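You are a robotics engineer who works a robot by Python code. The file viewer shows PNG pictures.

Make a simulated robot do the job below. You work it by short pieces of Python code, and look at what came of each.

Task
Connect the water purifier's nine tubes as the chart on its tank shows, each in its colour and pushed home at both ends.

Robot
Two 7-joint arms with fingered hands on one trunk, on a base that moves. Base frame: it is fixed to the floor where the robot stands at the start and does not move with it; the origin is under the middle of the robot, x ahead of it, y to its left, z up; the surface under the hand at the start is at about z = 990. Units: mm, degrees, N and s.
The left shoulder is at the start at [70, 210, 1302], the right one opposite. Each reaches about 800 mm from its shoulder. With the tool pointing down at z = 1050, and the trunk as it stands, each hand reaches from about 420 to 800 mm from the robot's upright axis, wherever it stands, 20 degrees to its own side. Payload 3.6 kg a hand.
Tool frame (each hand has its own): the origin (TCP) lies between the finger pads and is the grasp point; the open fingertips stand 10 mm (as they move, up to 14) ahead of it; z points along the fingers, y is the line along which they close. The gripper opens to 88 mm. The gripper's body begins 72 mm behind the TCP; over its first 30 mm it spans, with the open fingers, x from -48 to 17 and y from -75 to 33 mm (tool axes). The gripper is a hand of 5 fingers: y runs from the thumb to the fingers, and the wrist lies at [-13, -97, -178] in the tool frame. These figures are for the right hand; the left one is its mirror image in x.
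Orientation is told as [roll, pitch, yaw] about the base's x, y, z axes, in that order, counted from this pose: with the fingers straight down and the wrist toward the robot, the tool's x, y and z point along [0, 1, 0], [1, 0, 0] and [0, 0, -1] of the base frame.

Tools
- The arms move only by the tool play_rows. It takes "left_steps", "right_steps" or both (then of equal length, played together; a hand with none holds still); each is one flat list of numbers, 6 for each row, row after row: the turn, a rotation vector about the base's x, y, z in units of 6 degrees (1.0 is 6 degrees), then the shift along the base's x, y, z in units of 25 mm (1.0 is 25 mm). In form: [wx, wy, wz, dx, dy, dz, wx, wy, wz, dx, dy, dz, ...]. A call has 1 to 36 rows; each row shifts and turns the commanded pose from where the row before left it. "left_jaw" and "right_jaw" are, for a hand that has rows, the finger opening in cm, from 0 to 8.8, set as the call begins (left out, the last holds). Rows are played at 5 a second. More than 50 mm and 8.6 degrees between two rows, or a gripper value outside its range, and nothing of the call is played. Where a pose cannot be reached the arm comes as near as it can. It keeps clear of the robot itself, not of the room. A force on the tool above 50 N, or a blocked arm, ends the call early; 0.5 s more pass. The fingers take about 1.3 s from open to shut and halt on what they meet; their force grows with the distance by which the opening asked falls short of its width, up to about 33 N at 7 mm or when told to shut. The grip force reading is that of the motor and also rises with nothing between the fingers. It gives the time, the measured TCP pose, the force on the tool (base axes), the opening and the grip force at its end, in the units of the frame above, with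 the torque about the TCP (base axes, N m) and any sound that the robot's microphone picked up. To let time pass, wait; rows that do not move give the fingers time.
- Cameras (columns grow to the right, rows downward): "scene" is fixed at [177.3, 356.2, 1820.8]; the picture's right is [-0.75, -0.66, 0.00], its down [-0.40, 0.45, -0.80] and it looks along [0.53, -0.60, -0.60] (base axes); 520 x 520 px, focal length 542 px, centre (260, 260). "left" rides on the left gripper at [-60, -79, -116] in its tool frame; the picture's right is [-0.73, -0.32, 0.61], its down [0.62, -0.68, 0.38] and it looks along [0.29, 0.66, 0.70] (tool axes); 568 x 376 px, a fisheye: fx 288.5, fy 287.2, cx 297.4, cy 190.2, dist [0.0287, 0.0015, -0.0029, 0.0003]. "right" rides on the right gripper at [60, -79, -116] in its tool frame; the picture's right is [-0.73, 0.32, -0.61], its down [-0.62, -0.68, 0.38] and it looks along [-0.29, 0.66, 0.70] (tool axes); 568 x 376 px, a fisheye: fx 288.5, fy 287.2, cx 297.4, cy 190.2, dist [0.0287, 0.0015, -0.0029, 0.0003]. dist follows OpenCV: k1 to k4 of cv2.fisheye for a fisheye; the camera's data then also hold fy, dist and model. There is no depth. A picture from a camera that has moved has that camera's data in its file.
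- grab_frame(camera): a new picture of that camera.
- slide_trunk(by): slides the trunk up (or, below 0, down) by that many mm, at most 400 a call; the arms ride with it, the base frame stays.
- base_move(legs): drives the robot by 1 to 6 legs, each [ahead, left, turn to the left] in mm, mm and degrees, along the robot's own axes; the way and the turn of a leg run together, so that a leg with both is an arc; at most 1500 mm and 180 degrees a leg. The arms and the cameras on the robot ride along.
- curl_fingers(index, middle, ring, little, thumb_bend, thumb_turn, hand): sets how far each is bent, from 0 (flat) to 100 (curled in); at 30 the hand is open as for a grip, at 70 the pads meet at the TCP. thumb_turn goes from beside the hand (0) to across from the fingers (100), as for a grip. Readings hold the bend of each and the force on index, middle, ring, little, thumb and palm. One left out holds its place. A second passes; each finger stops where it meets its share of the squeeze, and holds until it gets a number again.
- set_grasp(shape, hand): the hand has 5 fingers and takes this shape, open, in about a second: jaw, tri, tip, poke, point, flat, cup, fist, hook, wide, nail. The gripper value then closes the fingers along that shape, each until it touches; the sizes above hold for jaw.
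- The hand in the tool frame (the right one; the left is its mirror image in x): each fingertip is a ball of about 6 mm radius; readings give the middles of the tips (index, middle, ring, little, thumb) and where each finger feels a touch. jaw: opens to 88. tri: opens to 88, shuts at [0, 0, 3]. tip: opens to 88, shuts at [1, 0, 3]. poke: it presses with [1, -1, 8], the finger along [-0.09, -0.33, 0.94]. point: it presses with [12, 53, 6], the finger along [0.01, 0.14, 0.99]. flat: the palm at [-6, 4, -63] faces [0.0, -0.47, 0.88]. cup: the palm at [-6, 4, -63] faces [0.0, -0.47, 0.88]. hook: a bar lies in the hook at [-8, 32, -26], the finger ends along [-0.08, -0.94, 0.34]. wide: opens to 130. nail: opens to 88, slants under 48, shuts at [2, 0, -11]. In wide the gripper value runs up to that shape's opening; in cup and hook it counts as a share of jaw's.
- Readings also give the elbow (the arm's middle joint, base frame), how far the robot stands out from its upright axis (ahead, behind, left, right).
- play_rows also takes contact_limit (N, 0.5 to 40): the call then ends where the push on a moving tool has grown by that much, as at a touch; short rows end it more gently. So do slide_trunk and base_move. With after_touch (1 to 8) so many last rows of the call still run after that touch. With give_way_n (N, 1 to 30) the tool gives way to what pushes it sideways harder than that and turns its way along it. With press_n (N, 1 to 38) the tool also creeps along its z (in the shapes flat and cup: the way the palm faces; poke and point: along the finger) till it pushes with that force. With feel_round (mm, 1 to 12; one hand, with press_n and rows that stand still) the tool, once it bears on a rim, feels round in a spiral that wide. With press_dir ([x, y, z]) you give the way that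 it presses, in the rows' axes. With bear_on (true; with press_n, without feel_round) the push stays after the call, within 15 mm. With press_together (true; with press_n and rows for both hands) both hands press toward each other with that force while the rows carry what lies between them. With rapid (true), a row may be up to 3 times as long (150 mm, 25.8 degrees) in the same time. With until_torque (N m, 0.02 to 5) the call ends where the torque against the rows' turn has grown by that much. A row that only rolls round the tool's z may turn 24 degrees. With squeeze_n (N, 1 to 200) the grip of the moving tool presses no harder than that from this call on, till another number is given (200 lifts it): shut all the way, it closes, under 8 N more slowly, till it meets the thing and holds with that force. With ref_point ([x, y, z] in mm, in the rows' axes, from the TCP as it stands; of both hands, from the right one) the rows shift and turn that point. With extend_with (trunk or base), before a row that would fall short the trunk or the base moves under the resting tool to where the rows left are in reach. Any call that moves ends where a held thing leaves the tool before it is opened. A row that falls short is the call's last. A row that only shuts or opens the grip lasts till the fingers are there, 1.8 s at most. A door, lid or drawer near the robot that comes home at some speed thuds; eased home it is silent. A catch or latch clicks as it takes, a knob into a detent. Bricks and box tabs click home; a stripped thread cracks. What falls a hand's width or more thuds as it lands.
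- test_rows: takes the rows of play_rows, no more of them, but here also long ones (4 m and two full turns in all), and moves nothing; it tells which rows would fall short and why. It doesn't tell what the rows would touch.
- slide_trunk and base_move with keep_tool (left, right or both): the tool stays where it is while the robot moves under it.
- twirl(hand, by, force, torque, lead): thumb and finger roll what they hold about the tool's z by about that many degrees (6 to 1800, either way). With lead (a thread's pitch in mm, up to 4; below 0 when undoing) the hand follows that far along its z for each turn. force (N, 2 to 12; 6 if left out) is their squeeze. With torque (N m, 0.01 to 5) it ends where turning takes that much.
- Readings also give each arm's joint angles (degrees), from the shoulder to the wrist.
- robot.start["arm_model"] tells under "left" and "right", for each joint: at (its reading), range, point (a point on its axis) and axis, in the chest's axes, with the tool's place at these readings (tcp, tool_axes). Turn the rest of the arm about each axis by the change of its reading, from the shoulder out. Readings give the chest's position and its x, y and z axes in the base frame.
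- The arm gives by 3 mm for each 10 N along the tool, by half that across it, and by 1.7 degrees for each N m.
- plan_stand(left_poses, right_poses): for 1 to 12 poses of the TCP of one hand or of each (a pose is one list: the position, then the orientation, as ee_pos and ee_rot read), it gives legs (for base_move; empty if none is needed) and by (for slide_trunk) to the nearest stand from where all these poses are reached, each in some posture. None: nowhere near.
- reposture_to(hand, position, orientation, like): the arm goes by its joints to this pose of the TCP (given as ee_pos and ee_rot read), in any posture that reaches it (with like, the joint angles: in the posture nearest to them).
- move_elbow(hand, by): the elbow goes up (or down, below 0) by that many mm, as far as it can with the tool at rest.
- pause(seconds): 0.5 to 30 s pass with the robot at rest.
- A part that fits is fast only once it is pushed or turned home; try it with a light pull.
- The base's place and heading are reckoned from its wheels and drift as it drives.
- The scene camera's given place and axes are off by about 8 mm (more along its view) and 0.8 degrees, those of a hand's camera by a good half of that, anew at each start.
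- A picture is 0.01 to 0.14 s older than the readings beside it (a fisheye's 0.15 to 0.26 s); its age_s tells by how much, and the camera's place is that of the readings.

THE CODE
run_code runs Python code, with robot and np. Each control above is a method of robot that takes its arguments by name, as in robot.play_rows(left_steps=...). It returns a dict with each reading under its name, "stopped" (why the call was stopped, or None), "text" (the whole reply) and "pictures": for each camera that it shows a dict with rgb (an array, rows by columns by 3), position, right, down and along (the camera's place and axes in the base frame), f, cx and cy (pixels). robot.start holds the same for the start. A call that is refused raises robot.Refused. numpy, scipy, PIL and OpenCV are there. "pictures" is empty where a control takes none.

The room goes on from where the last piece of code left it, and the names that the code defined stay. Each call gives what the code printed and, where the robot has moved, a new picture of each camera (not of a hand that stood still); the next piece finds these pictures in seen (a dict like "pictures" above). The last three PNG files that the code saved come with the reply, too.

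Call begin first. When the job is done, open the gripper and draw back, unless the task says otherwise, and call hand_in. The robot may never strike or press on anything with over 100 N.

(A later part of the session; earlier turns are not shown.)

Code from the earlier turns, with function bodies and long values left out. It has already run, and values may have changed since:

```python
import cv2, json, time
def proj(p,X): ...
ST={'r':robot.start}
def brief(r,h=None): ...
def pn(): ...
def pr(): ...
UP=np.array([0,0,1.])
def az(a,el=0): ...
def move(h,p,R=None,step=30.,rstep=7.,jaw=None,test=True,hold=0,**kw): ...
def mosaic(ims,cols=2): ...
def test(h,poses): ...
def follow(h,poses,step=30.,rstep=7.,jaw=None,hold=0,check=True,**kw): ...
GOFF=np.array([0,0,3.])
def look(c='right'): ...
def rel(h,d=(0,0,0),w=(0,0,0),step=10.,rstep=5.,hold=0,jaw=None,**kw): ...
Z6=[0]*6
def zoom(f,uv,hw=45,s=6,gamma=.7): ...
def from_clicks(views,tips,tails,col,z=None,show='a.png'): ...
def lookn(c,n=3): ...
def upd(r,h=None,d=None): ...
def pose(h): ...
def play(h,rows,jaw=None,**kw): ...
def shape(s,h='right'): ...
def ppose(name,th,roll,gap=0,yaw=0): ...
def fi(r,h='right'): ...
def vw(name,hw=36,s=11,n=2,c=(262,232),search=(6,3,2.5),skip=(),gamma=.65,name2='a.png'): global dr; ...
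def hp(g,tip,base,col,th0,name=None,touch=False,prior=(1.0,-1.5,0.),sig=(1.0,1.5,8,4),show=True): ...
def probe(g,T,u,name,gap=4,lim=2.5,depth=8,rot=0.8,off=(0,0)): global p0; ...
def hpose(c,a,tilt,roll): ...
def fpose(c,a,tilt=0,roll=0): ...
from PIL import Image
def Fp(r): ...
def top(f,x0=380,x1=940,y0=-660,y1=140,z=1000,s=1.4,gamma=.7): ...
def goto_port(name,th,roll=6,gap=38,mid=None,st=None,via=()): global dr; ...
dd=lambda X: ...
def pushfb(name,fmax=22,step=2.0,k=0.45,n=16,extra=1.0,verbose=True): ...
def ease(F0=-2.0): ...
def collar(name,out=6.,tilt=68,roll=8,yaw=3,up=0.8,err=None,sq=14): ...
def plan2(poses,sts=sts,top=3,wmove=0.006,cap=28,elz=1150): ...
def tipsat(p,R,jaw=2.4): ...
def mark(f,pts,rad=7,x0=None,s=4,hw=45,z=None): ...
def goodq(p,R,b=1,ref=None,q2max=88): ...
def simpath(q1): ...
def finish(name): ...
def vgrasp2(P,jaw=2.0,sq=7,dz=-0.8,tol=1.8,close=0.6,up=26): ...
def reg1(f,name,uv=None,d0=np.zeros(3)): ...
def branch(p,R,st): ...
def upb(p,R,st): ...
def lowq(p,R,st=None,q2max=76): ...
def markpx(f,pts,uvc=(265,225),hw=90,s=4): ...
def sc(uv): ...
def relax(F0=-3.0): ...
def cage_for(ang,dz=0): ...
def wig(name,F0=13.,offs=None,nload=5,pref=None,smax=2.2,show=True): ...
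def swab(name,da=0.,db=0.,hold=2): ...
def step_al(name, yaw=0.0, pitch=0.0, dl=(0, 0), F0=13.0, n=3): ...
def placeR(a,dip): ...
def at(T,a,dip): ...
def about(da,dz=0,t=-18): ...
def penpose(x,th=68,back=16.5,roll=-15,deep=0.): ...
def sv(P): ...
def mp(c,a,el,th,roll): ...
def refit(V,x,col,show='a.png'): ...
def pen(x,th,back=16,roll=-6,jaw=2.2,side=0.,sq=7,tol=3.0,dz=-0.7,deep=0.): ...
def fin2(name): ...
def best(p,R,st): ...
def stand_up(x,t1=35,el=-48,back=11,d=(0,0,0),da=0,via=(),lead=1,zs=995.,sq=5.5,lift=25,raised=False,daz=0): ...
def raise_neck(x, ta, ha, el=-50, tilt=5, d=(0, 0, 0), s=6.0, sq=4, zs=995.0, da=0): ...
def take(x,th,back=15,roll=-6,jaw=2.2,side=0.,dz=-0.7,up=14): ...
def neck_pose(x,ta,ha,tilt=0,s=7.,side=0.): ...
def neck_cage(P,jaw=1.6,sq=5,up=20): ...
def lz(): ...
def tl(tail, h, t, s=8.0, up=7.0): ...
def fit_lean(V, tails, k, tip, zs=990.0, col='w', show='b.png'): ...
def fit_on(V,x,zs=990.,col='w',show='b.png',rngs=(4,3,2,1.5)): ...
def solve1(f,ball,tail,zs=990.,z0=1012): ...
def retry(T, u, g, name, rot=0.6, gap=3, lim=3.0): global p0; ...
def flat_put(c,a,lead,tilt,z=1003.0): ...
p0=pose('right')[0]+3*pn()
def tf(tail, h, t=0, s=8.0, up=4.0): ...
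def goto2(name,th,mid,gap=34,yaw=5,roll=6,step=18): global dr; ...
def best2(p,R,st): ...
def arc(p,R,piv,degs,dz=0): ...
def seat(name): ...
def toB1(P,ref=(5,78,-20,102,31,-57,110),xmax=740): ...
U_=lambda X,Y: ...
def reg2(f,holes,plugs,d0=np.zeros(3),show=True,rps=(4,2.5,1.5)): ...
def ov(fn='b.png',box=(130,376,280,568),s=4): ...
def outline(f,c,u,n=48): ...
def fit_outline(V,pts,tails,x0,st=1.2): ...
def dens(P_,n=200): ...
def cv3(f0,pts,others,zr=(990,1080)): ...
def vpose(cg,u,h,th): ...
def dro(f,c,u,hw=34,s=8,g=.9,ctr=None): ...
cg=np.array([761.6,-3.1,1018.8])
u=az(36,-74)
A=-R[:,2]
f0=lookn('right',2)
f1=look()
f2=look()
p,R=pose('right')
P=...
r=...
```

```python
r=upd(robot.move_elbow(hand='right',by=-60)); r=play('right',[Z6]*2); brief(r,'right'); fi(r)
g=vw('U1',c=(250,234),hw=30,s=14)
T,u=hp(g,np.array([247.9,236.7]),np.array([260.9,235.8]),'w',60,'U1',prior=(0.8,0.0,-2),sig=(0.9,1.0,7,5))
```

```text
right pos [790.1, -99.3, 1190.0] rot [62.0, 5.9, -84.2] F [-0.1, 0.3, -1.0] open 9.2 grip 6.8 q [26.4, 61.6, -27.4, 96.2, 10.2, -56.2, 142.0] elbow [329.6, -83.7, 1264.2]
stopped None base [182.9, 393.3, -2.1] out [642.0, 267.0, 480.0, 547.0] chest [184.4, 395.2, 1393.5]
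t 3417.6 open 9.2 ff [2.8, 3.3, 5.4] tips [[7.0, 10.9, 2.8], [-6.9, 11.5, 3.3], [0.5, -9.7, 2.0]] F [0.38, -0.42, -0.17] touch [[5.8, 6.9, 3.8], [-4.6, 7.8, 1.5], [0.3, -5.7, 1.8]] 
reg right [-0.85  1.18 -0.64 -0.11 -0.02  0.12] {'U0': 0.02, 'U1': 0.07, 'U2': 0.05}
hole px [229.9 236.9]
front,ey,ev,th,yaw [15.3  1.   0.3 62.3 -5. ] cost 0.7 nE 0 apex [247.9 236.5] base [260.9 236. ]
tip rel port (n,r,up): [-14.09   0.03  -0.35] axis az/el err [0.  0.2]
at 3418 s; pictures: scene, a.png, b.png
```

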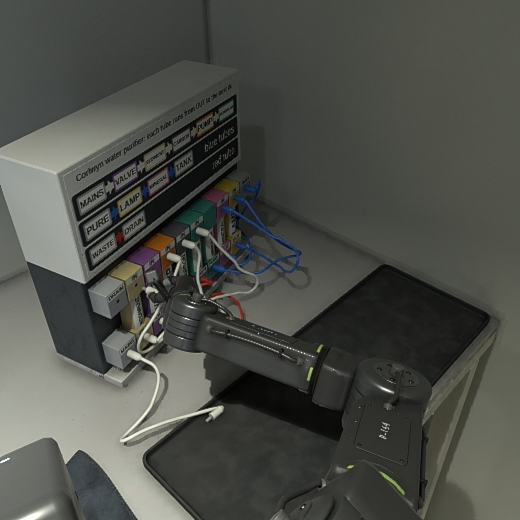

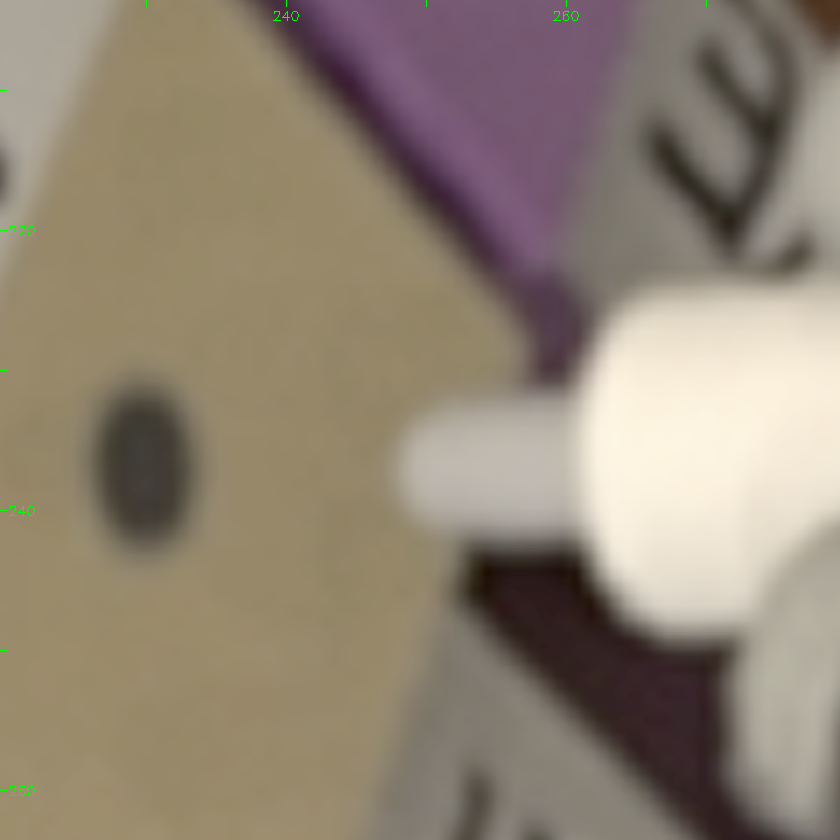

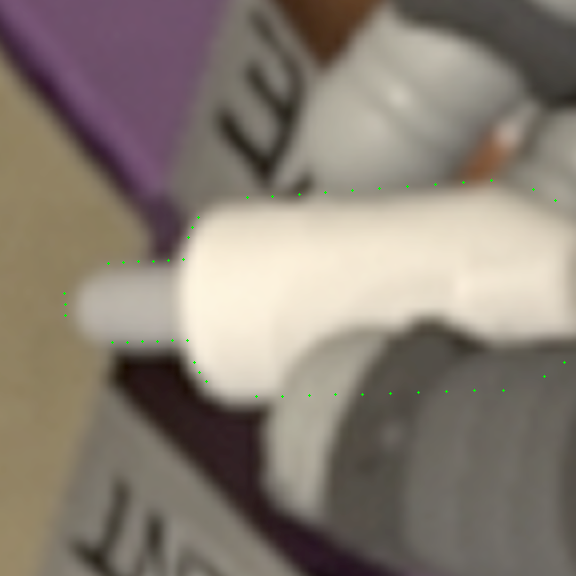

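```python
T,u=hp(g,np.array([247.9,237.1]),np.array([260.9,236.3]),'w',60,'U1',prior=(0.8,0.0,-3),sig=(0.9,1.0,7,5),show=False)
g2=probe(g,T,u,'U1',rot=0.8,gap=4,lim=3.0)
p,R=pose('right'); print('depth',(p-p0)@pn())
```

```text
front,ey,ev,th,yaw [15.3  0.9  0.2 62.4 -5.1] cost 0.4 nE 0 apex [247.9 237. ] base [260.9 236.4]
tip rel port (n,r,up): [-14.07  -0.19  -0.49] axis az/el err [0.2 0.1]
adv 2.3 F(n,r,z) [-1.5 -0.6  0.1] ff [2.4, 3.8, 0.2, 0.2, 6.1, 0.0] stop 
t 3421.4 open 9.1 ff [2.4, 3.8, 6.1] tips [[7.3, 8.3, 3.9], [-7.0, 10.4, 3.1], [-1.0, -9.3, 2.0]] F [-1.6, 0.3, 0.1] touch [[4.5, 6.0, 3.1], [-4.6, 7.0, 2.5], [0.3, -7.0, 2.6]] stopped in row 11 (right 
reg right [ 0.05  1.61  0.17 -0.09 -0.03  0.11] {'U0': 0.01, 'U2': 0.01}
hole px [254.3 238.4]
depth 2.271486376865446
at 3421 s; pictures: scene, right, a.png
```

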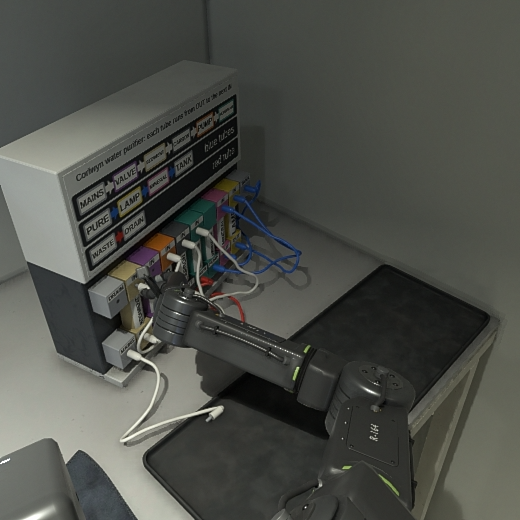

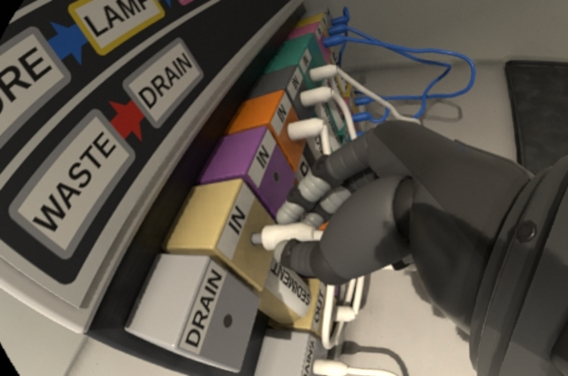

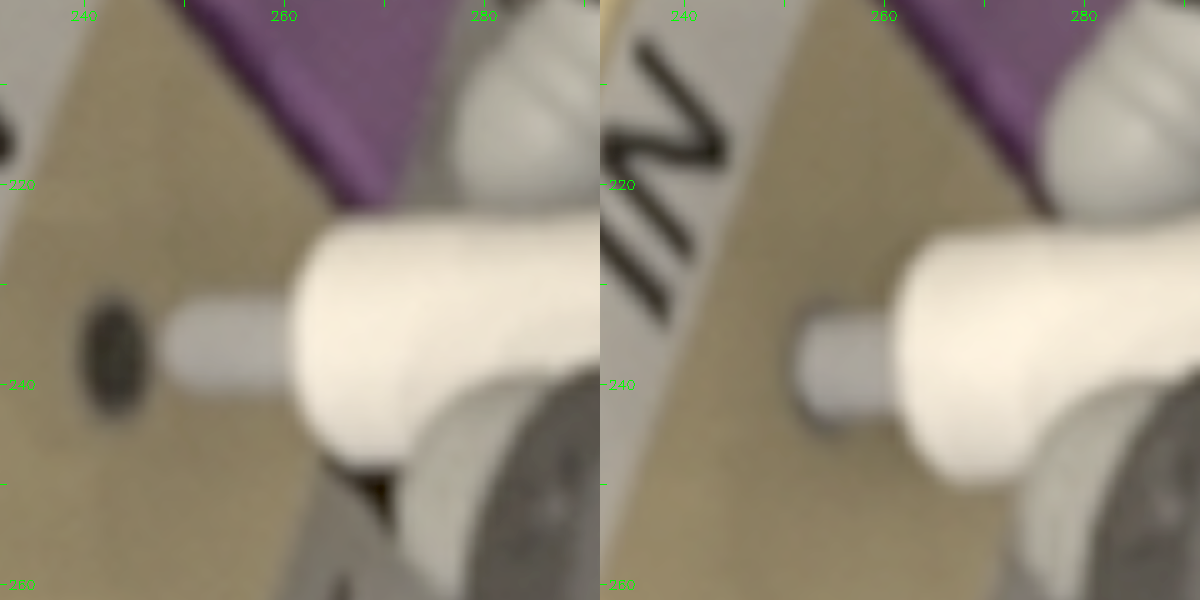

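```python
r=rel('right',pn()*1.5-pr()*0.5,step=2,hold=2); fi(r); f1=look()
r=rel('right',pn()*1.3,step=2,hold=2); fi(r); f2=look()
Image.fromarray(mosaic([zoom(f,(262,232),30,10,.65) for f in (f1,f2)],2)).save('a.png')
```

```text
t 3422.0 open 9.1 ff [2.4, 4.0, 6.4] tips [[7.3, 8.3, 3.9], [-7.0, 10.4, 3.1], [-1.0, -9.3, 2.0]] F [-3.56, -0.69, -0.22] touch [[4.8, 6.1, 3.1], [-4.8, 6.9, 2.8], [-1.0, -6.1, 2.2]] 
t 3422.7 open 9.2 ff [2.4, 4.0, 6.4] tips [[7.3, 8.3, 3.9], [-7.0, 10.4, 3.1], [-1.0, -9.3, 2.0]] F [-4.47, -0.72, -0.71] touch [[5.6, 6.2, 2.9], [-5.0, 6.7, 1.4], [-1.5, -6.6, 2.2]]
at 3423 s; pictures: scene, a.png
```

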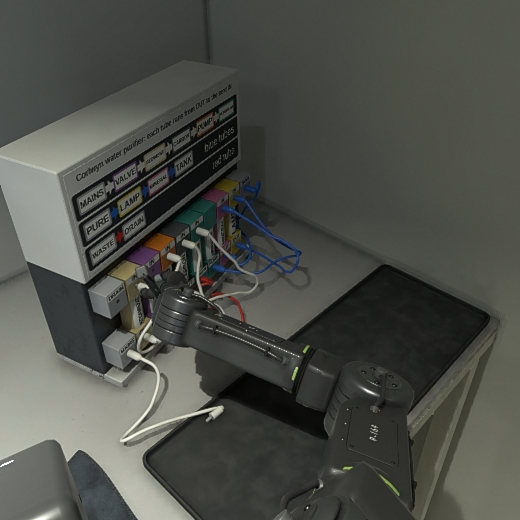

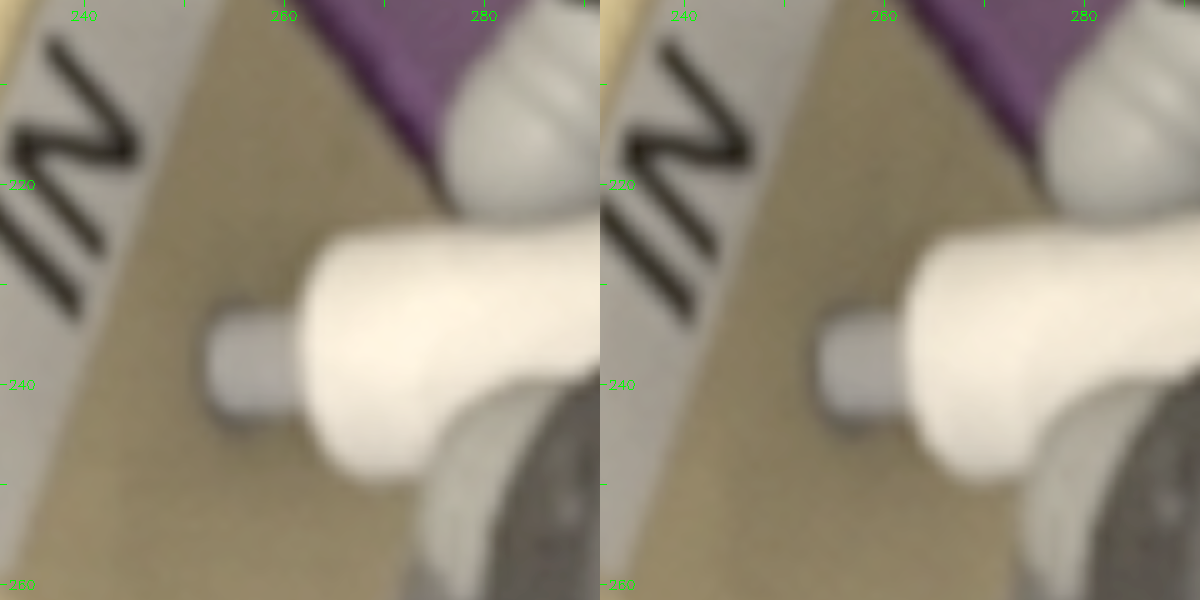

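```python
ok=seat('U1'); print(ok)
```

```text
t 3423.8 open 8.8 ff [5.8, 5.9, 11.7] tips [[7.3, 8.3, 3.9], [-7.9, 8.4, 2.7], [-1.5, -7.6, 0.7]] F [-4.22, -0.55, 0.16] touch [[4.7, 6.8, 3.7], [-6.0, 7.1, 2.1], [-1.3, -4.4, 2.8]] 
(0, 0) n,a,b [ 2.7 -0.1 -0.1] F [-4.5  0.3  0.2] ff [6.2, 6.1, 11.7] op 8.9
(0, 0) n,a,b [ 4.9  0.1 -0.1] F [-6.1  0.   0.6] ff [6.0, 6.2, 12.4] op 8.9
(0, 0) n,a,b [ 6.7 -0.   0. ] F [-9.8 -1.3  0.3] ff [5.6, 6.6, 13.0] op 8.9
NO SNAP U1 t 3426.4
(0, 0) n,a,b [8.1 0.  0. ] F [-11.7  -2.    0.2] ff [5.6, 7.2, 13.6] op 9.0
(0, 0) n,a,b [ 9.2 -0.1  0. ] F [-13.   -1.2   0.6] ff [5.9, 7.5, 13.7] op 9.5
HEARD snap
(0, 0) n,a,b [10.4 -0.1 -0. ] F [-10.2  -0.9   1.2] ff [6.6, 7.4, 13.2] op 9.5
SEATED U1 t 3429.0
final [-10.2  -1.7   1.3] [6.3, 6.8, 0.1, 0.0, 13.6, 0.0]
final [-12.4  -1.4   1.7] [6.6, 7.0, 0.1, 0.0, 13.5, 0.0]
eased [1.4 0.5 3.1]
reg right [ 1.26  0.53 -3.08  0.04  0.03 -0.03] {'U0': 0.0, 'U2': 0.01}
True
at 3438 s; pictures: scene, right, a.png, b.png
```

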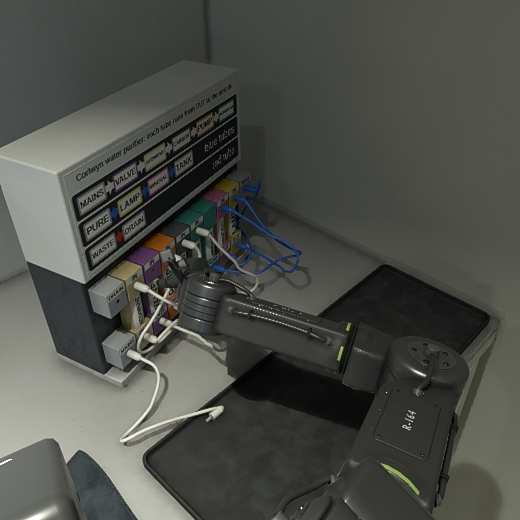

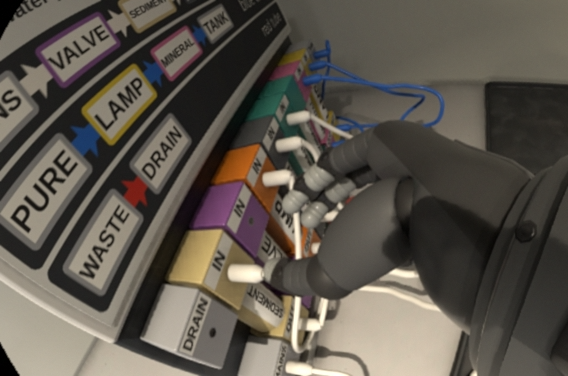

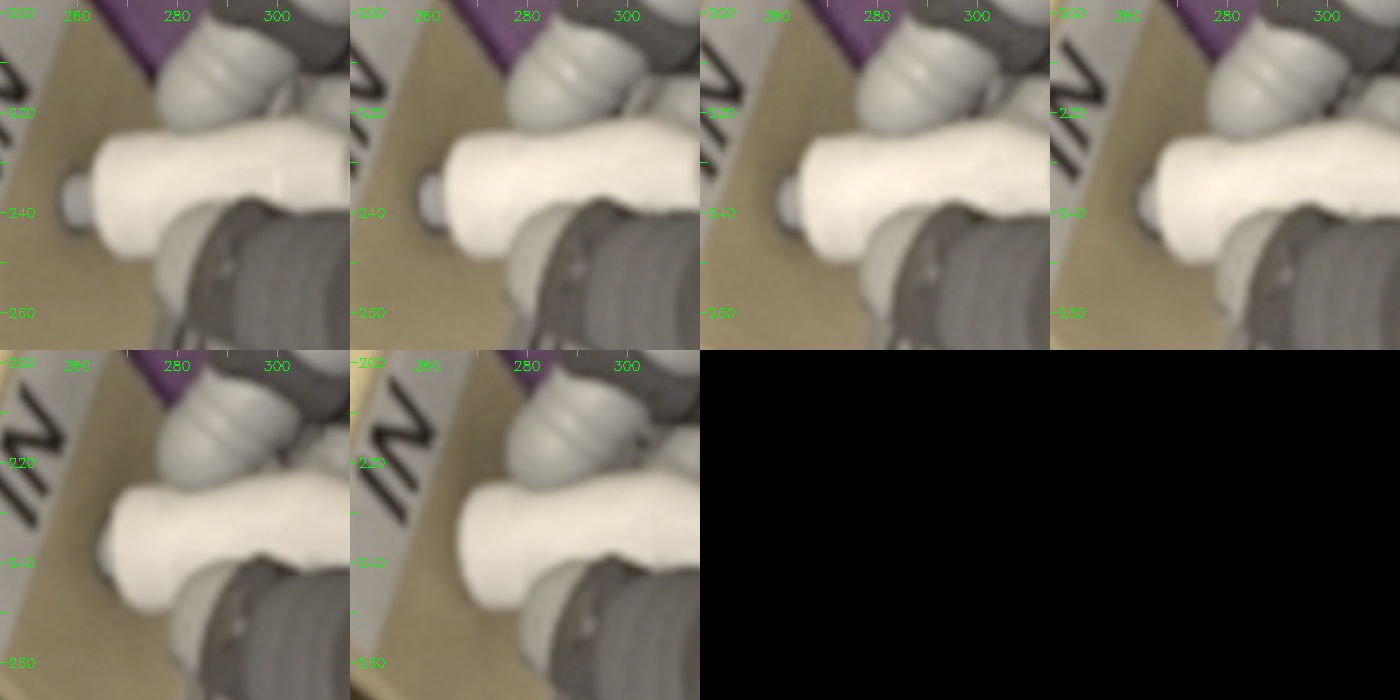

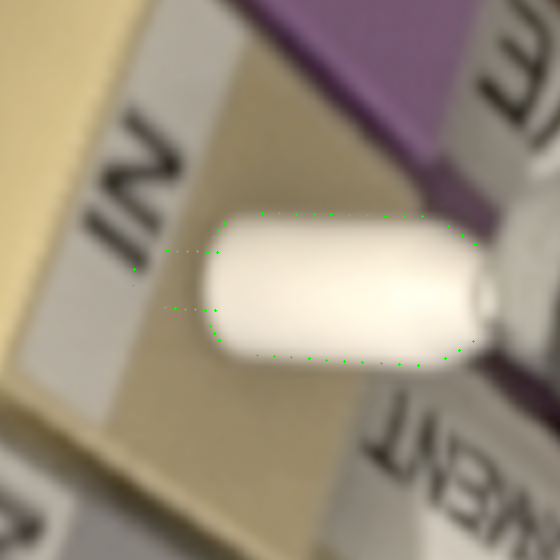

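```python
r=follow('right',[hpose((680,-130,1240),20,45,0),hpose((640,-150,1200),35,30,0)],hold=3,squeeze_n=200); brief(r,'right')
f=lookn('right',3); Image.fromarray(zoom(f,(188,188),188,3,.7)).save('a.png')
fl=ov(); VV=[f,fl]
fs=lookn('scene',3); Image.fromarray(cv2.resize(fs['rgb'][230:470,70:310],None,fx=4,fy=4,interpolation=cv2.INTER_CUBIC)).save('c.png'); VV.append(fs)
```

```text
right pos [622.1, -169.4, 1202.2] rot [30.1, -0.2, -56.8] F [0.8, -0.5, 0.3] open 28.3 grip 0.0 q [-1.4, 121.0, -37.9, 106.4, 39.8, -12.3, 132.5] elbow [262.2, -85.6, 1534.1]
stopped None base [182.9, 393.3, -2.1] out [488.0, 267.0, 480.0, 614.0] chest [183.6, 394.9, 1393.3]
at 3440 s; pictures: scene, right, a.png, b.png, c.png
```

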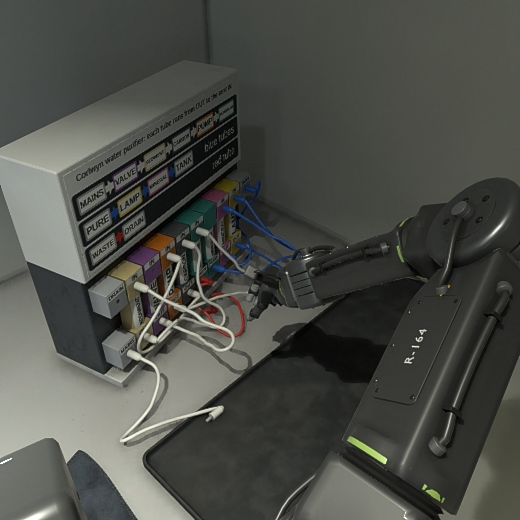

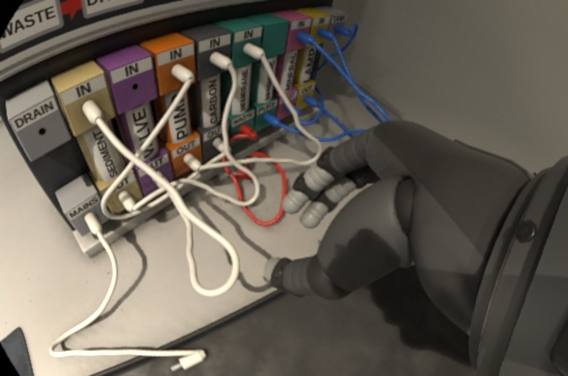

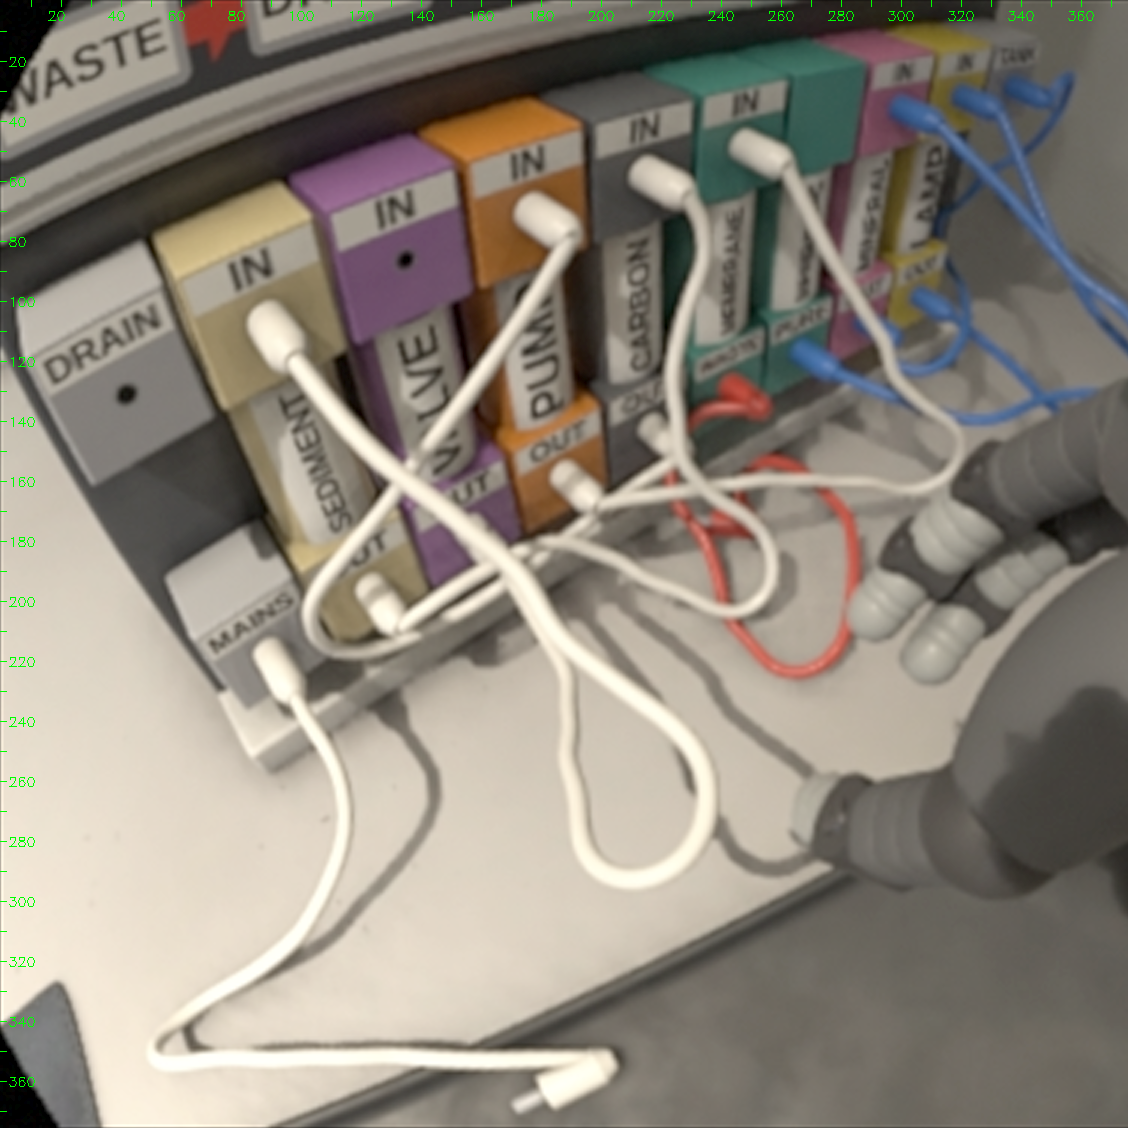

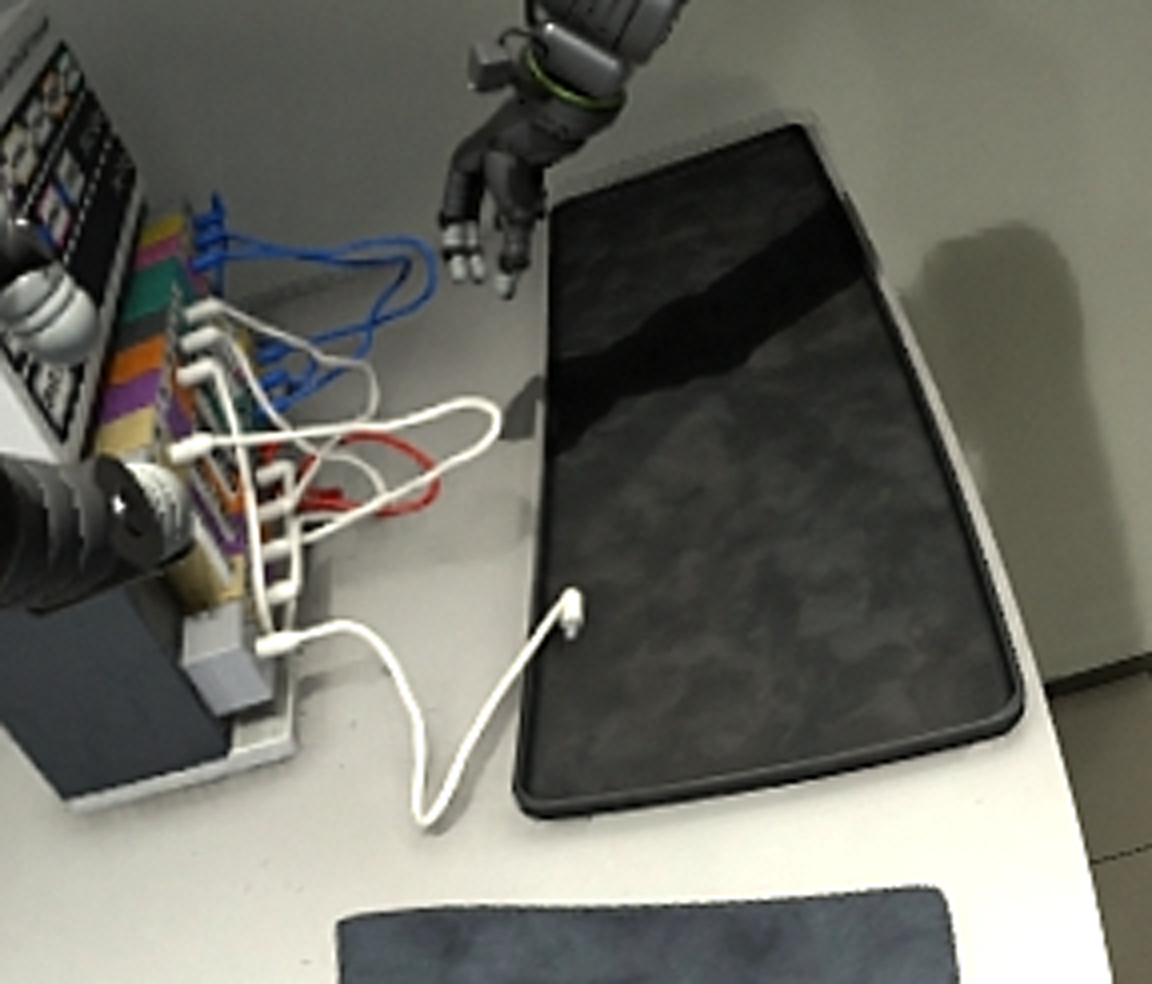

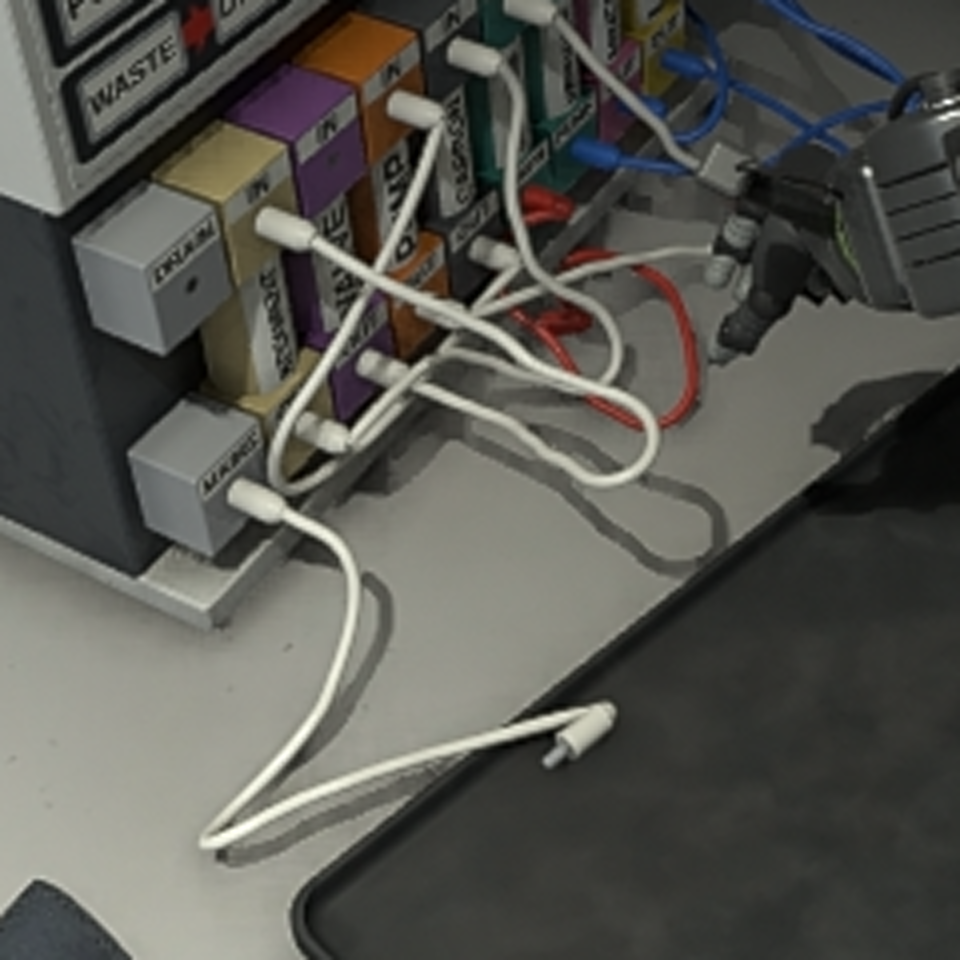

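```python
r=follow('right',[hpose((620,-150,1130),50,25,0)],hold=1); brief(r,'right')
V=sv([((615,-110,1075),70,25),((640,-95,1060),100,10)]); brief(ST['r'],'right')
c=np.array([645,-58,1004.])
Image.fromarray(mosaic([zoom(v_,proj(v_,c)[0],50,6,.8) for v_ in V],2)).save('a.png')
for st in ([181,396,0,1395],[181,258,0,1395],[181,120,0,1395],[181,0,0,1395],[181,120,20,1395],[181,0,20,1395],[181,120,0,1450],[181,258,0,1450]):
    print(st,[[best(*hpose((642,-55,1006),h_,t_,0),st) for t_ in (0,18,33)] for h_ in (150,170,190,210)])
```

```text
right pos [601.9, -169.1, 1131.7] rot [24.6, 0.4, -41.8] F [0.2, -0.9, 0.4] open 28.3 grip 0.2 q [-6.2, 112.9, -39.6, 99.8, 31.0, -2.5, 121.9] elbow [266.7, -107.1, 1491.7]
stopped None base [182.9, 393.3, -2.1] out [473.0, 267.0, 480.0, 623.0] chest [183.4, 394.9, 1393.3]
right pos [625.6, -114.8, 1062.0] rot [10.1, -0.5, 8.0] F [0.0, 0.4, 0.0] open 28.4 grip 0.1 q [-48.8, 110.9, -1.8, 84.4, 6.5, 20.5, 103.0] elbow [335.8, -108.1, 1441.2]
stopped None base [182.9, 393.3, -2.1] out [514.0, 267.0, 480.0, 607.0] chest [183.3, 394.6, 1393.3]
[181, 396, 0, 1395] [[27, 6, -50], [15, -50, -50], [4, -50, -50], [-7, -50, -50]]
[181, 258, 0, 1395] [[47, 27, 11], [31, 15, -4], [23, 6, -20], [12, -2, -50]]
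[181, 120, 0, 1395] [[40, 41, 27], [42, 28, 13], [34, 18, 0], [24, 9, -14]]
[181, 0, 0, 1395] [[41, 46, 35], [44, 37, 20], [37, 22, 1], [30, 8, -50]]
[181, 120, 20, 1395] [[28, 42, 30], [35, 31, 19], [37, 25, 11], [28, 14, 4]]
[181, 0, 20, 1395] [[26, 37, 40], [32, 42, 29], [39, 31, 16], [32, 20, 8]]
[181, 120, 0, 1450] [[49, 42, 26], [44, 29, 11], [35, 17, -9], [24, 7, -50]]
[181, 258, 0, 1450] [[46, 26, 7], [34, 15, -50], [22, 4, -50], [13, -4, -50]]
at 3445 s; pictures: scene, right, a.png
```

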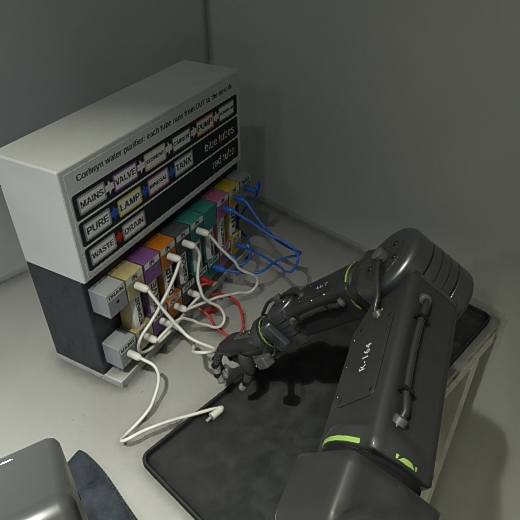

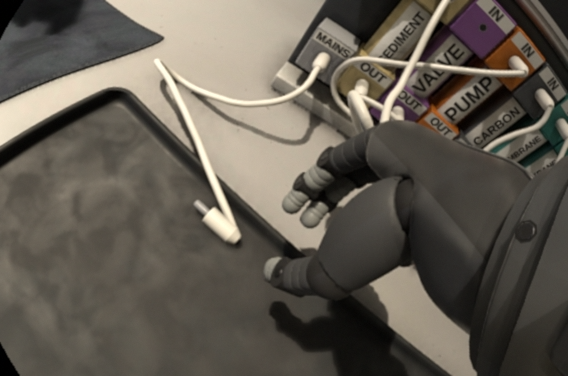

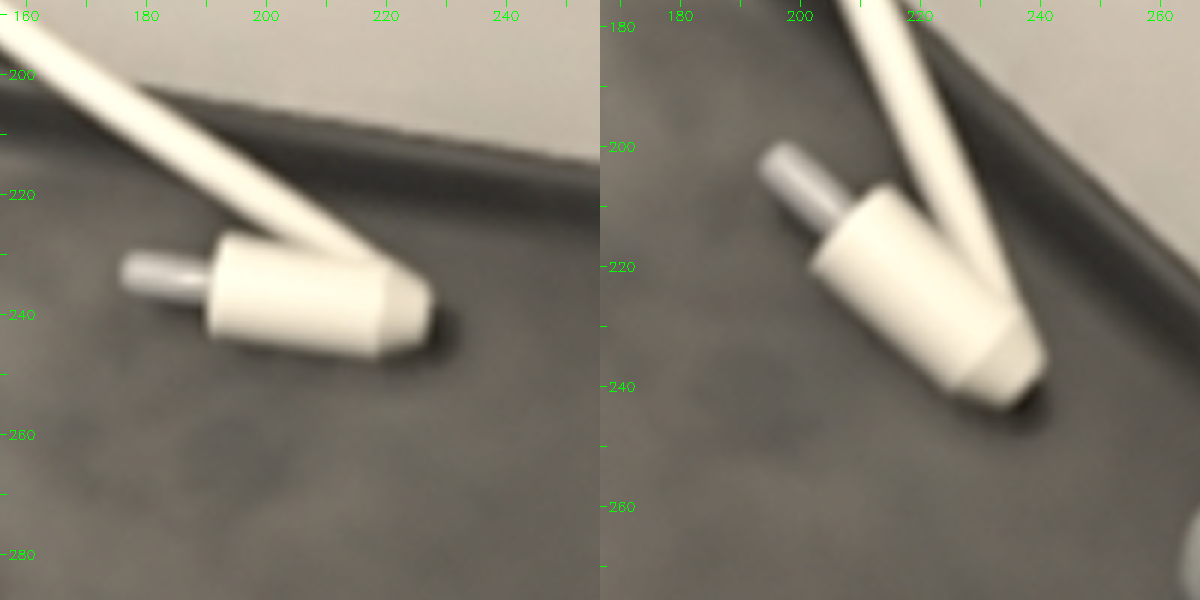

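```python
x=from_clicks(V[::-1],[(194,201.5),(175.5,232.6)],[(237.5,239.5),(227.5,240)],'w',z=1002)
y=refit(V,x,'w',show='b.png')
u=az(x[3]); tail=x[:3]-28*u; print(tail,x[:3]+13*u)
tb=cv3(V[1],[(229,215),(220,197),(210,175),(195,138),(180,100),(163,66)],[(V[0],[(215,231),(200,222),(180,209),(160,196),(140,184),(120,170),(100,157),(80,143)])],zr=(995,1030))
Image.fromarray(V[0]['rgb']).save('c.png')
```

```text
len 41.5 plug [ 648.7  -46.  1001.9   90.    -0. ] [44, 42] 0.3
refit [653.8 -44.4 992.1  89.7   0.2] [43, 45] 0.31
[ 648.64  -74.04 1001.89] [ 648.67  -33.04 1001.89]
[ 643.   -60.4 1029.8] 2.4
[ 648.6  -48.4 1029.8] 1.8
[ 656.3  -33.2 1029.8] 1.6
[ 671.1   -5.4 1029.8] 3.4
[ 688.8   28.8 1029.8] 4.1
[ 706.3   69.8 1028.5] 1.7
at 3445 s; pictures: a.png, b.png, c.png
```

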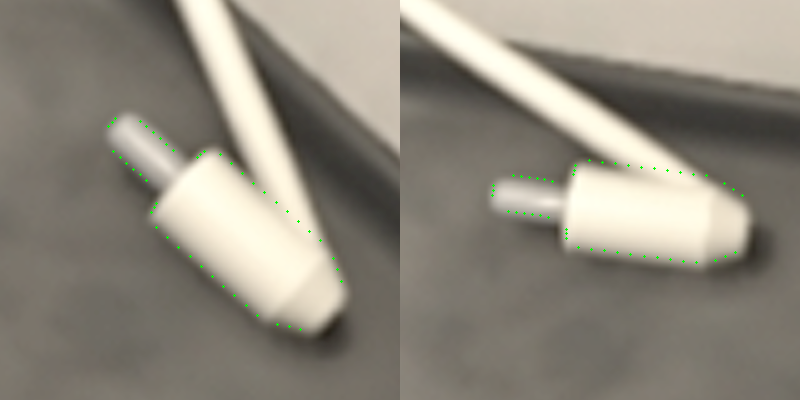

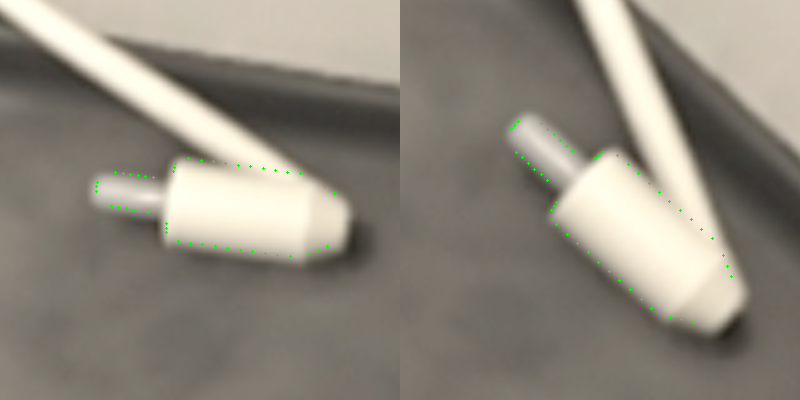

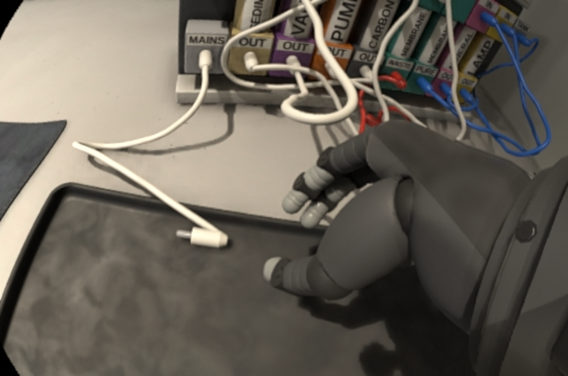

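```python
r=follow('right',[hpose((650,-50,1060),100,0,0)],hold=1); play('right',[Z6],squeeze_n=200); r=shape('poke'); r=play('right',[Z6]*2); print(r['right_fingertips'])
P0=fpose((656.3,-34.5,1003.3),100,0)
r=follow('right',[(P0[0]+UP*25,P0[1])],hold=2); f0=look()
r=move('right',*P0,step=2,contact_limit=2,test=False); fi(r); print((pose('right')[0]-P0[0]).round(1)); f1=look()
Image.fromarray(mosaic([zoom(f,(275,240),50,6,.7) for f in (f0,f1)],2)).save('a.png')
```

```text
[[2.3, 1.5, 3.7], [-6.6, -3.0, -40.8], [-20.7, -5.9, -46.4], [-31.3, -6.8, -51.9], [5.2, -1.8, -34.3]]
t 3453.0 open 0.2 ff [0.1, 0.0, 0.1] tips [[2.3, 1.5, 3.7], [-7.4, -2.7, -39.5], [5.2, -1.8, -34.3]] F [-0.2, -0.3, -0.6] touch [] 
[-0.   0.7 -0.1]
at 3453 s; pictures: scene, right, a.png
```

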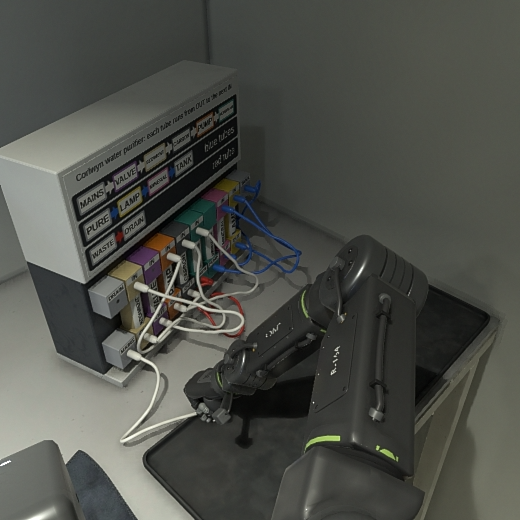

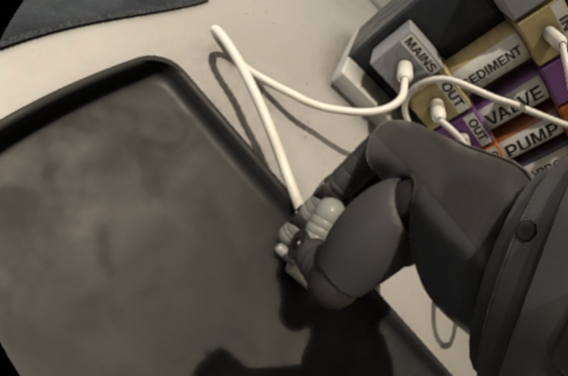

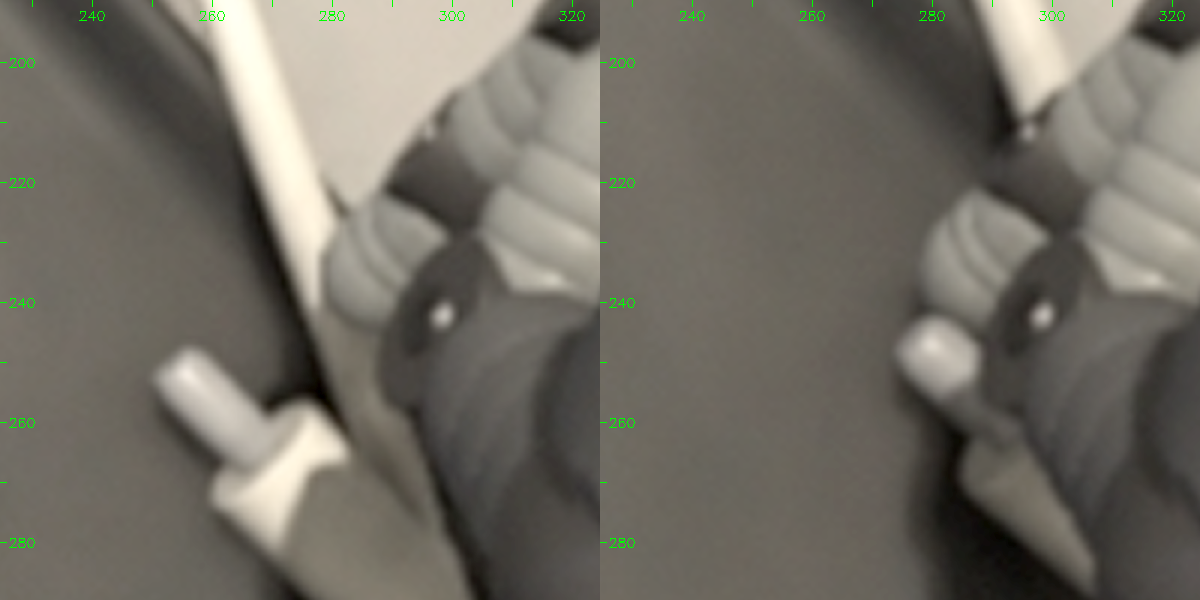

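```python
tl0=np.array([648.6,-74,1003.3])
P=[fpose(tl0+rr*az(a_),100,0) for a_,rr in ((85,37),(100,35),(115,34),(130,34))]
r=follow('right',P,step=4,hold=2,check=False); f0=look()
r=rel('right',(0,0,0),hold=1)
Image.fromarray(zoom(f0,(300,260),70,6,.7)).save('a.png')
fs=lookn('scene',3); Image.fromarray(zoom(fs,(210,410),40,8,.8)).save('b.png')
```

```text
at 3458 s; pictures: scene, right, a.png, b.png
```

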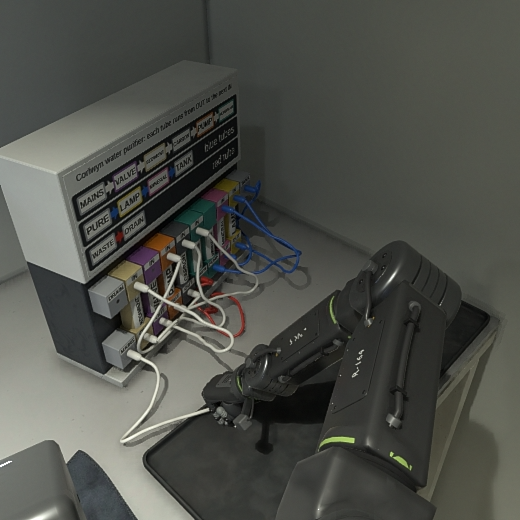

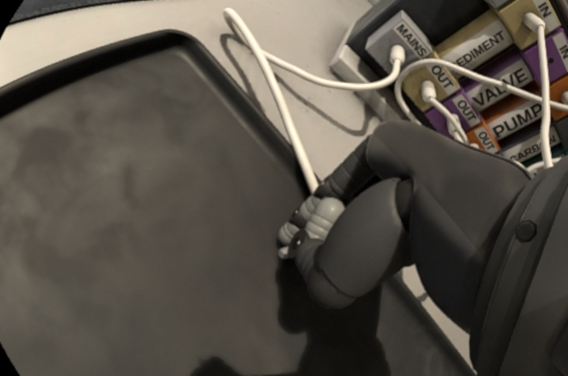

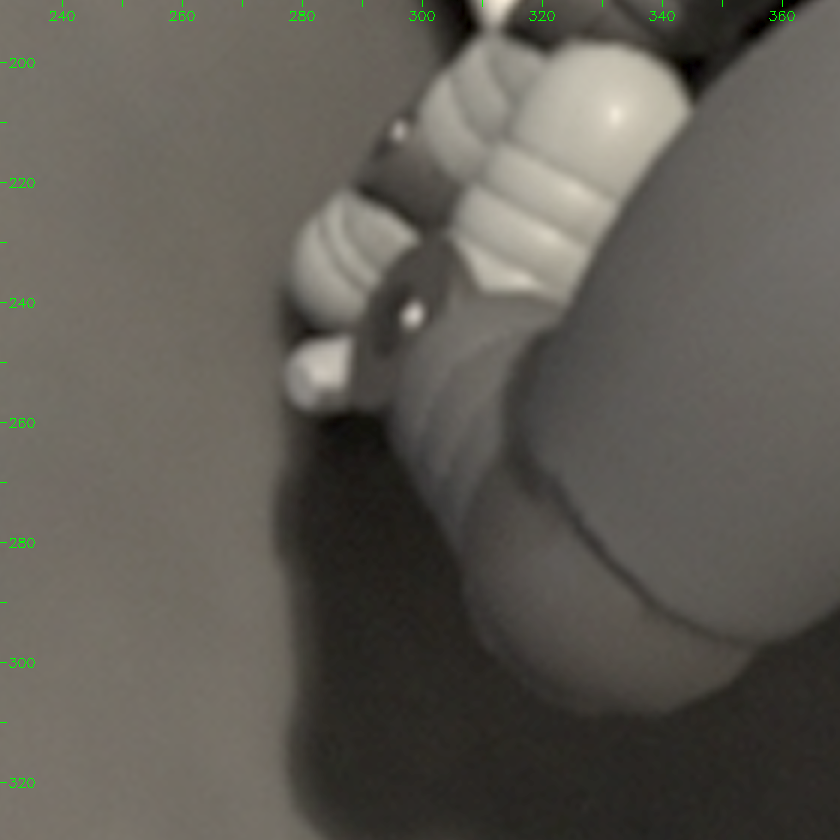

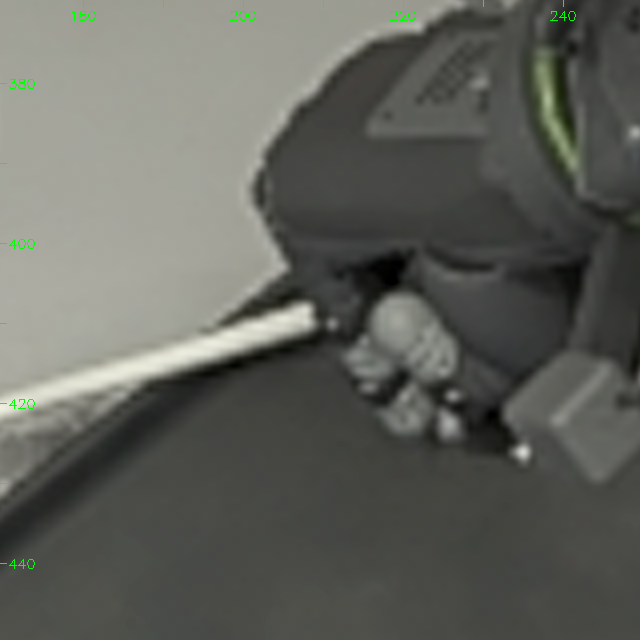

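```python
P=[fpose(tl0+rr*az(a_),100,0) for a_,rr in ((142,34),(152,34))]
r=follow('right',P,step=4,hold=1,check=False)
r=rel('right',(0,3,25),step=6)
V=sv([((640,-120,1060),100,10),((660,-95,1055),150,0)]); brief(ST['r'],'right')
c=np.array([632,-70,1004.])
Image.fromarray(mosaic([zoom(v_,proj(v_,c)[0],50,6,.8) for v_ in V],2)).save('a.png')
```

```text
TEST: right hand would fall short: row 6, 7 (row 6: joint 1 at its end (1 is at the shoulder); short by 5.0 mm and 7.0 degrees; another posture of the arm reaches the last pose; with extend_with the robot looks for a place from which the rows are in reach)
Traceback (most recent call last):
  File "code680", line 4, in <module>
    V=sv([((640,-120,1060),100,10),((660,-95,1055),150,0)]); brief(ST['r'],'right')
  File "code437", line 6, in sv
    p,R=hpose(c_,a_,t_,0); r=follow('right',[(p,R)],hold=3); V.append(lookn('right',2))
                             ~~~~~~^^^^^^^^^^^^^^^^^^^^^^^^
  File "code22", line 16, in follow
    if check and not test(h,poses): raise RuntimeError('not reachable')
                                    ^^^^^^^^^^^^^^^^^^^^^^^^^^^^^^^^^^^
RuntimeError: not reachable
at 3463 s; pictures: scene, right
```

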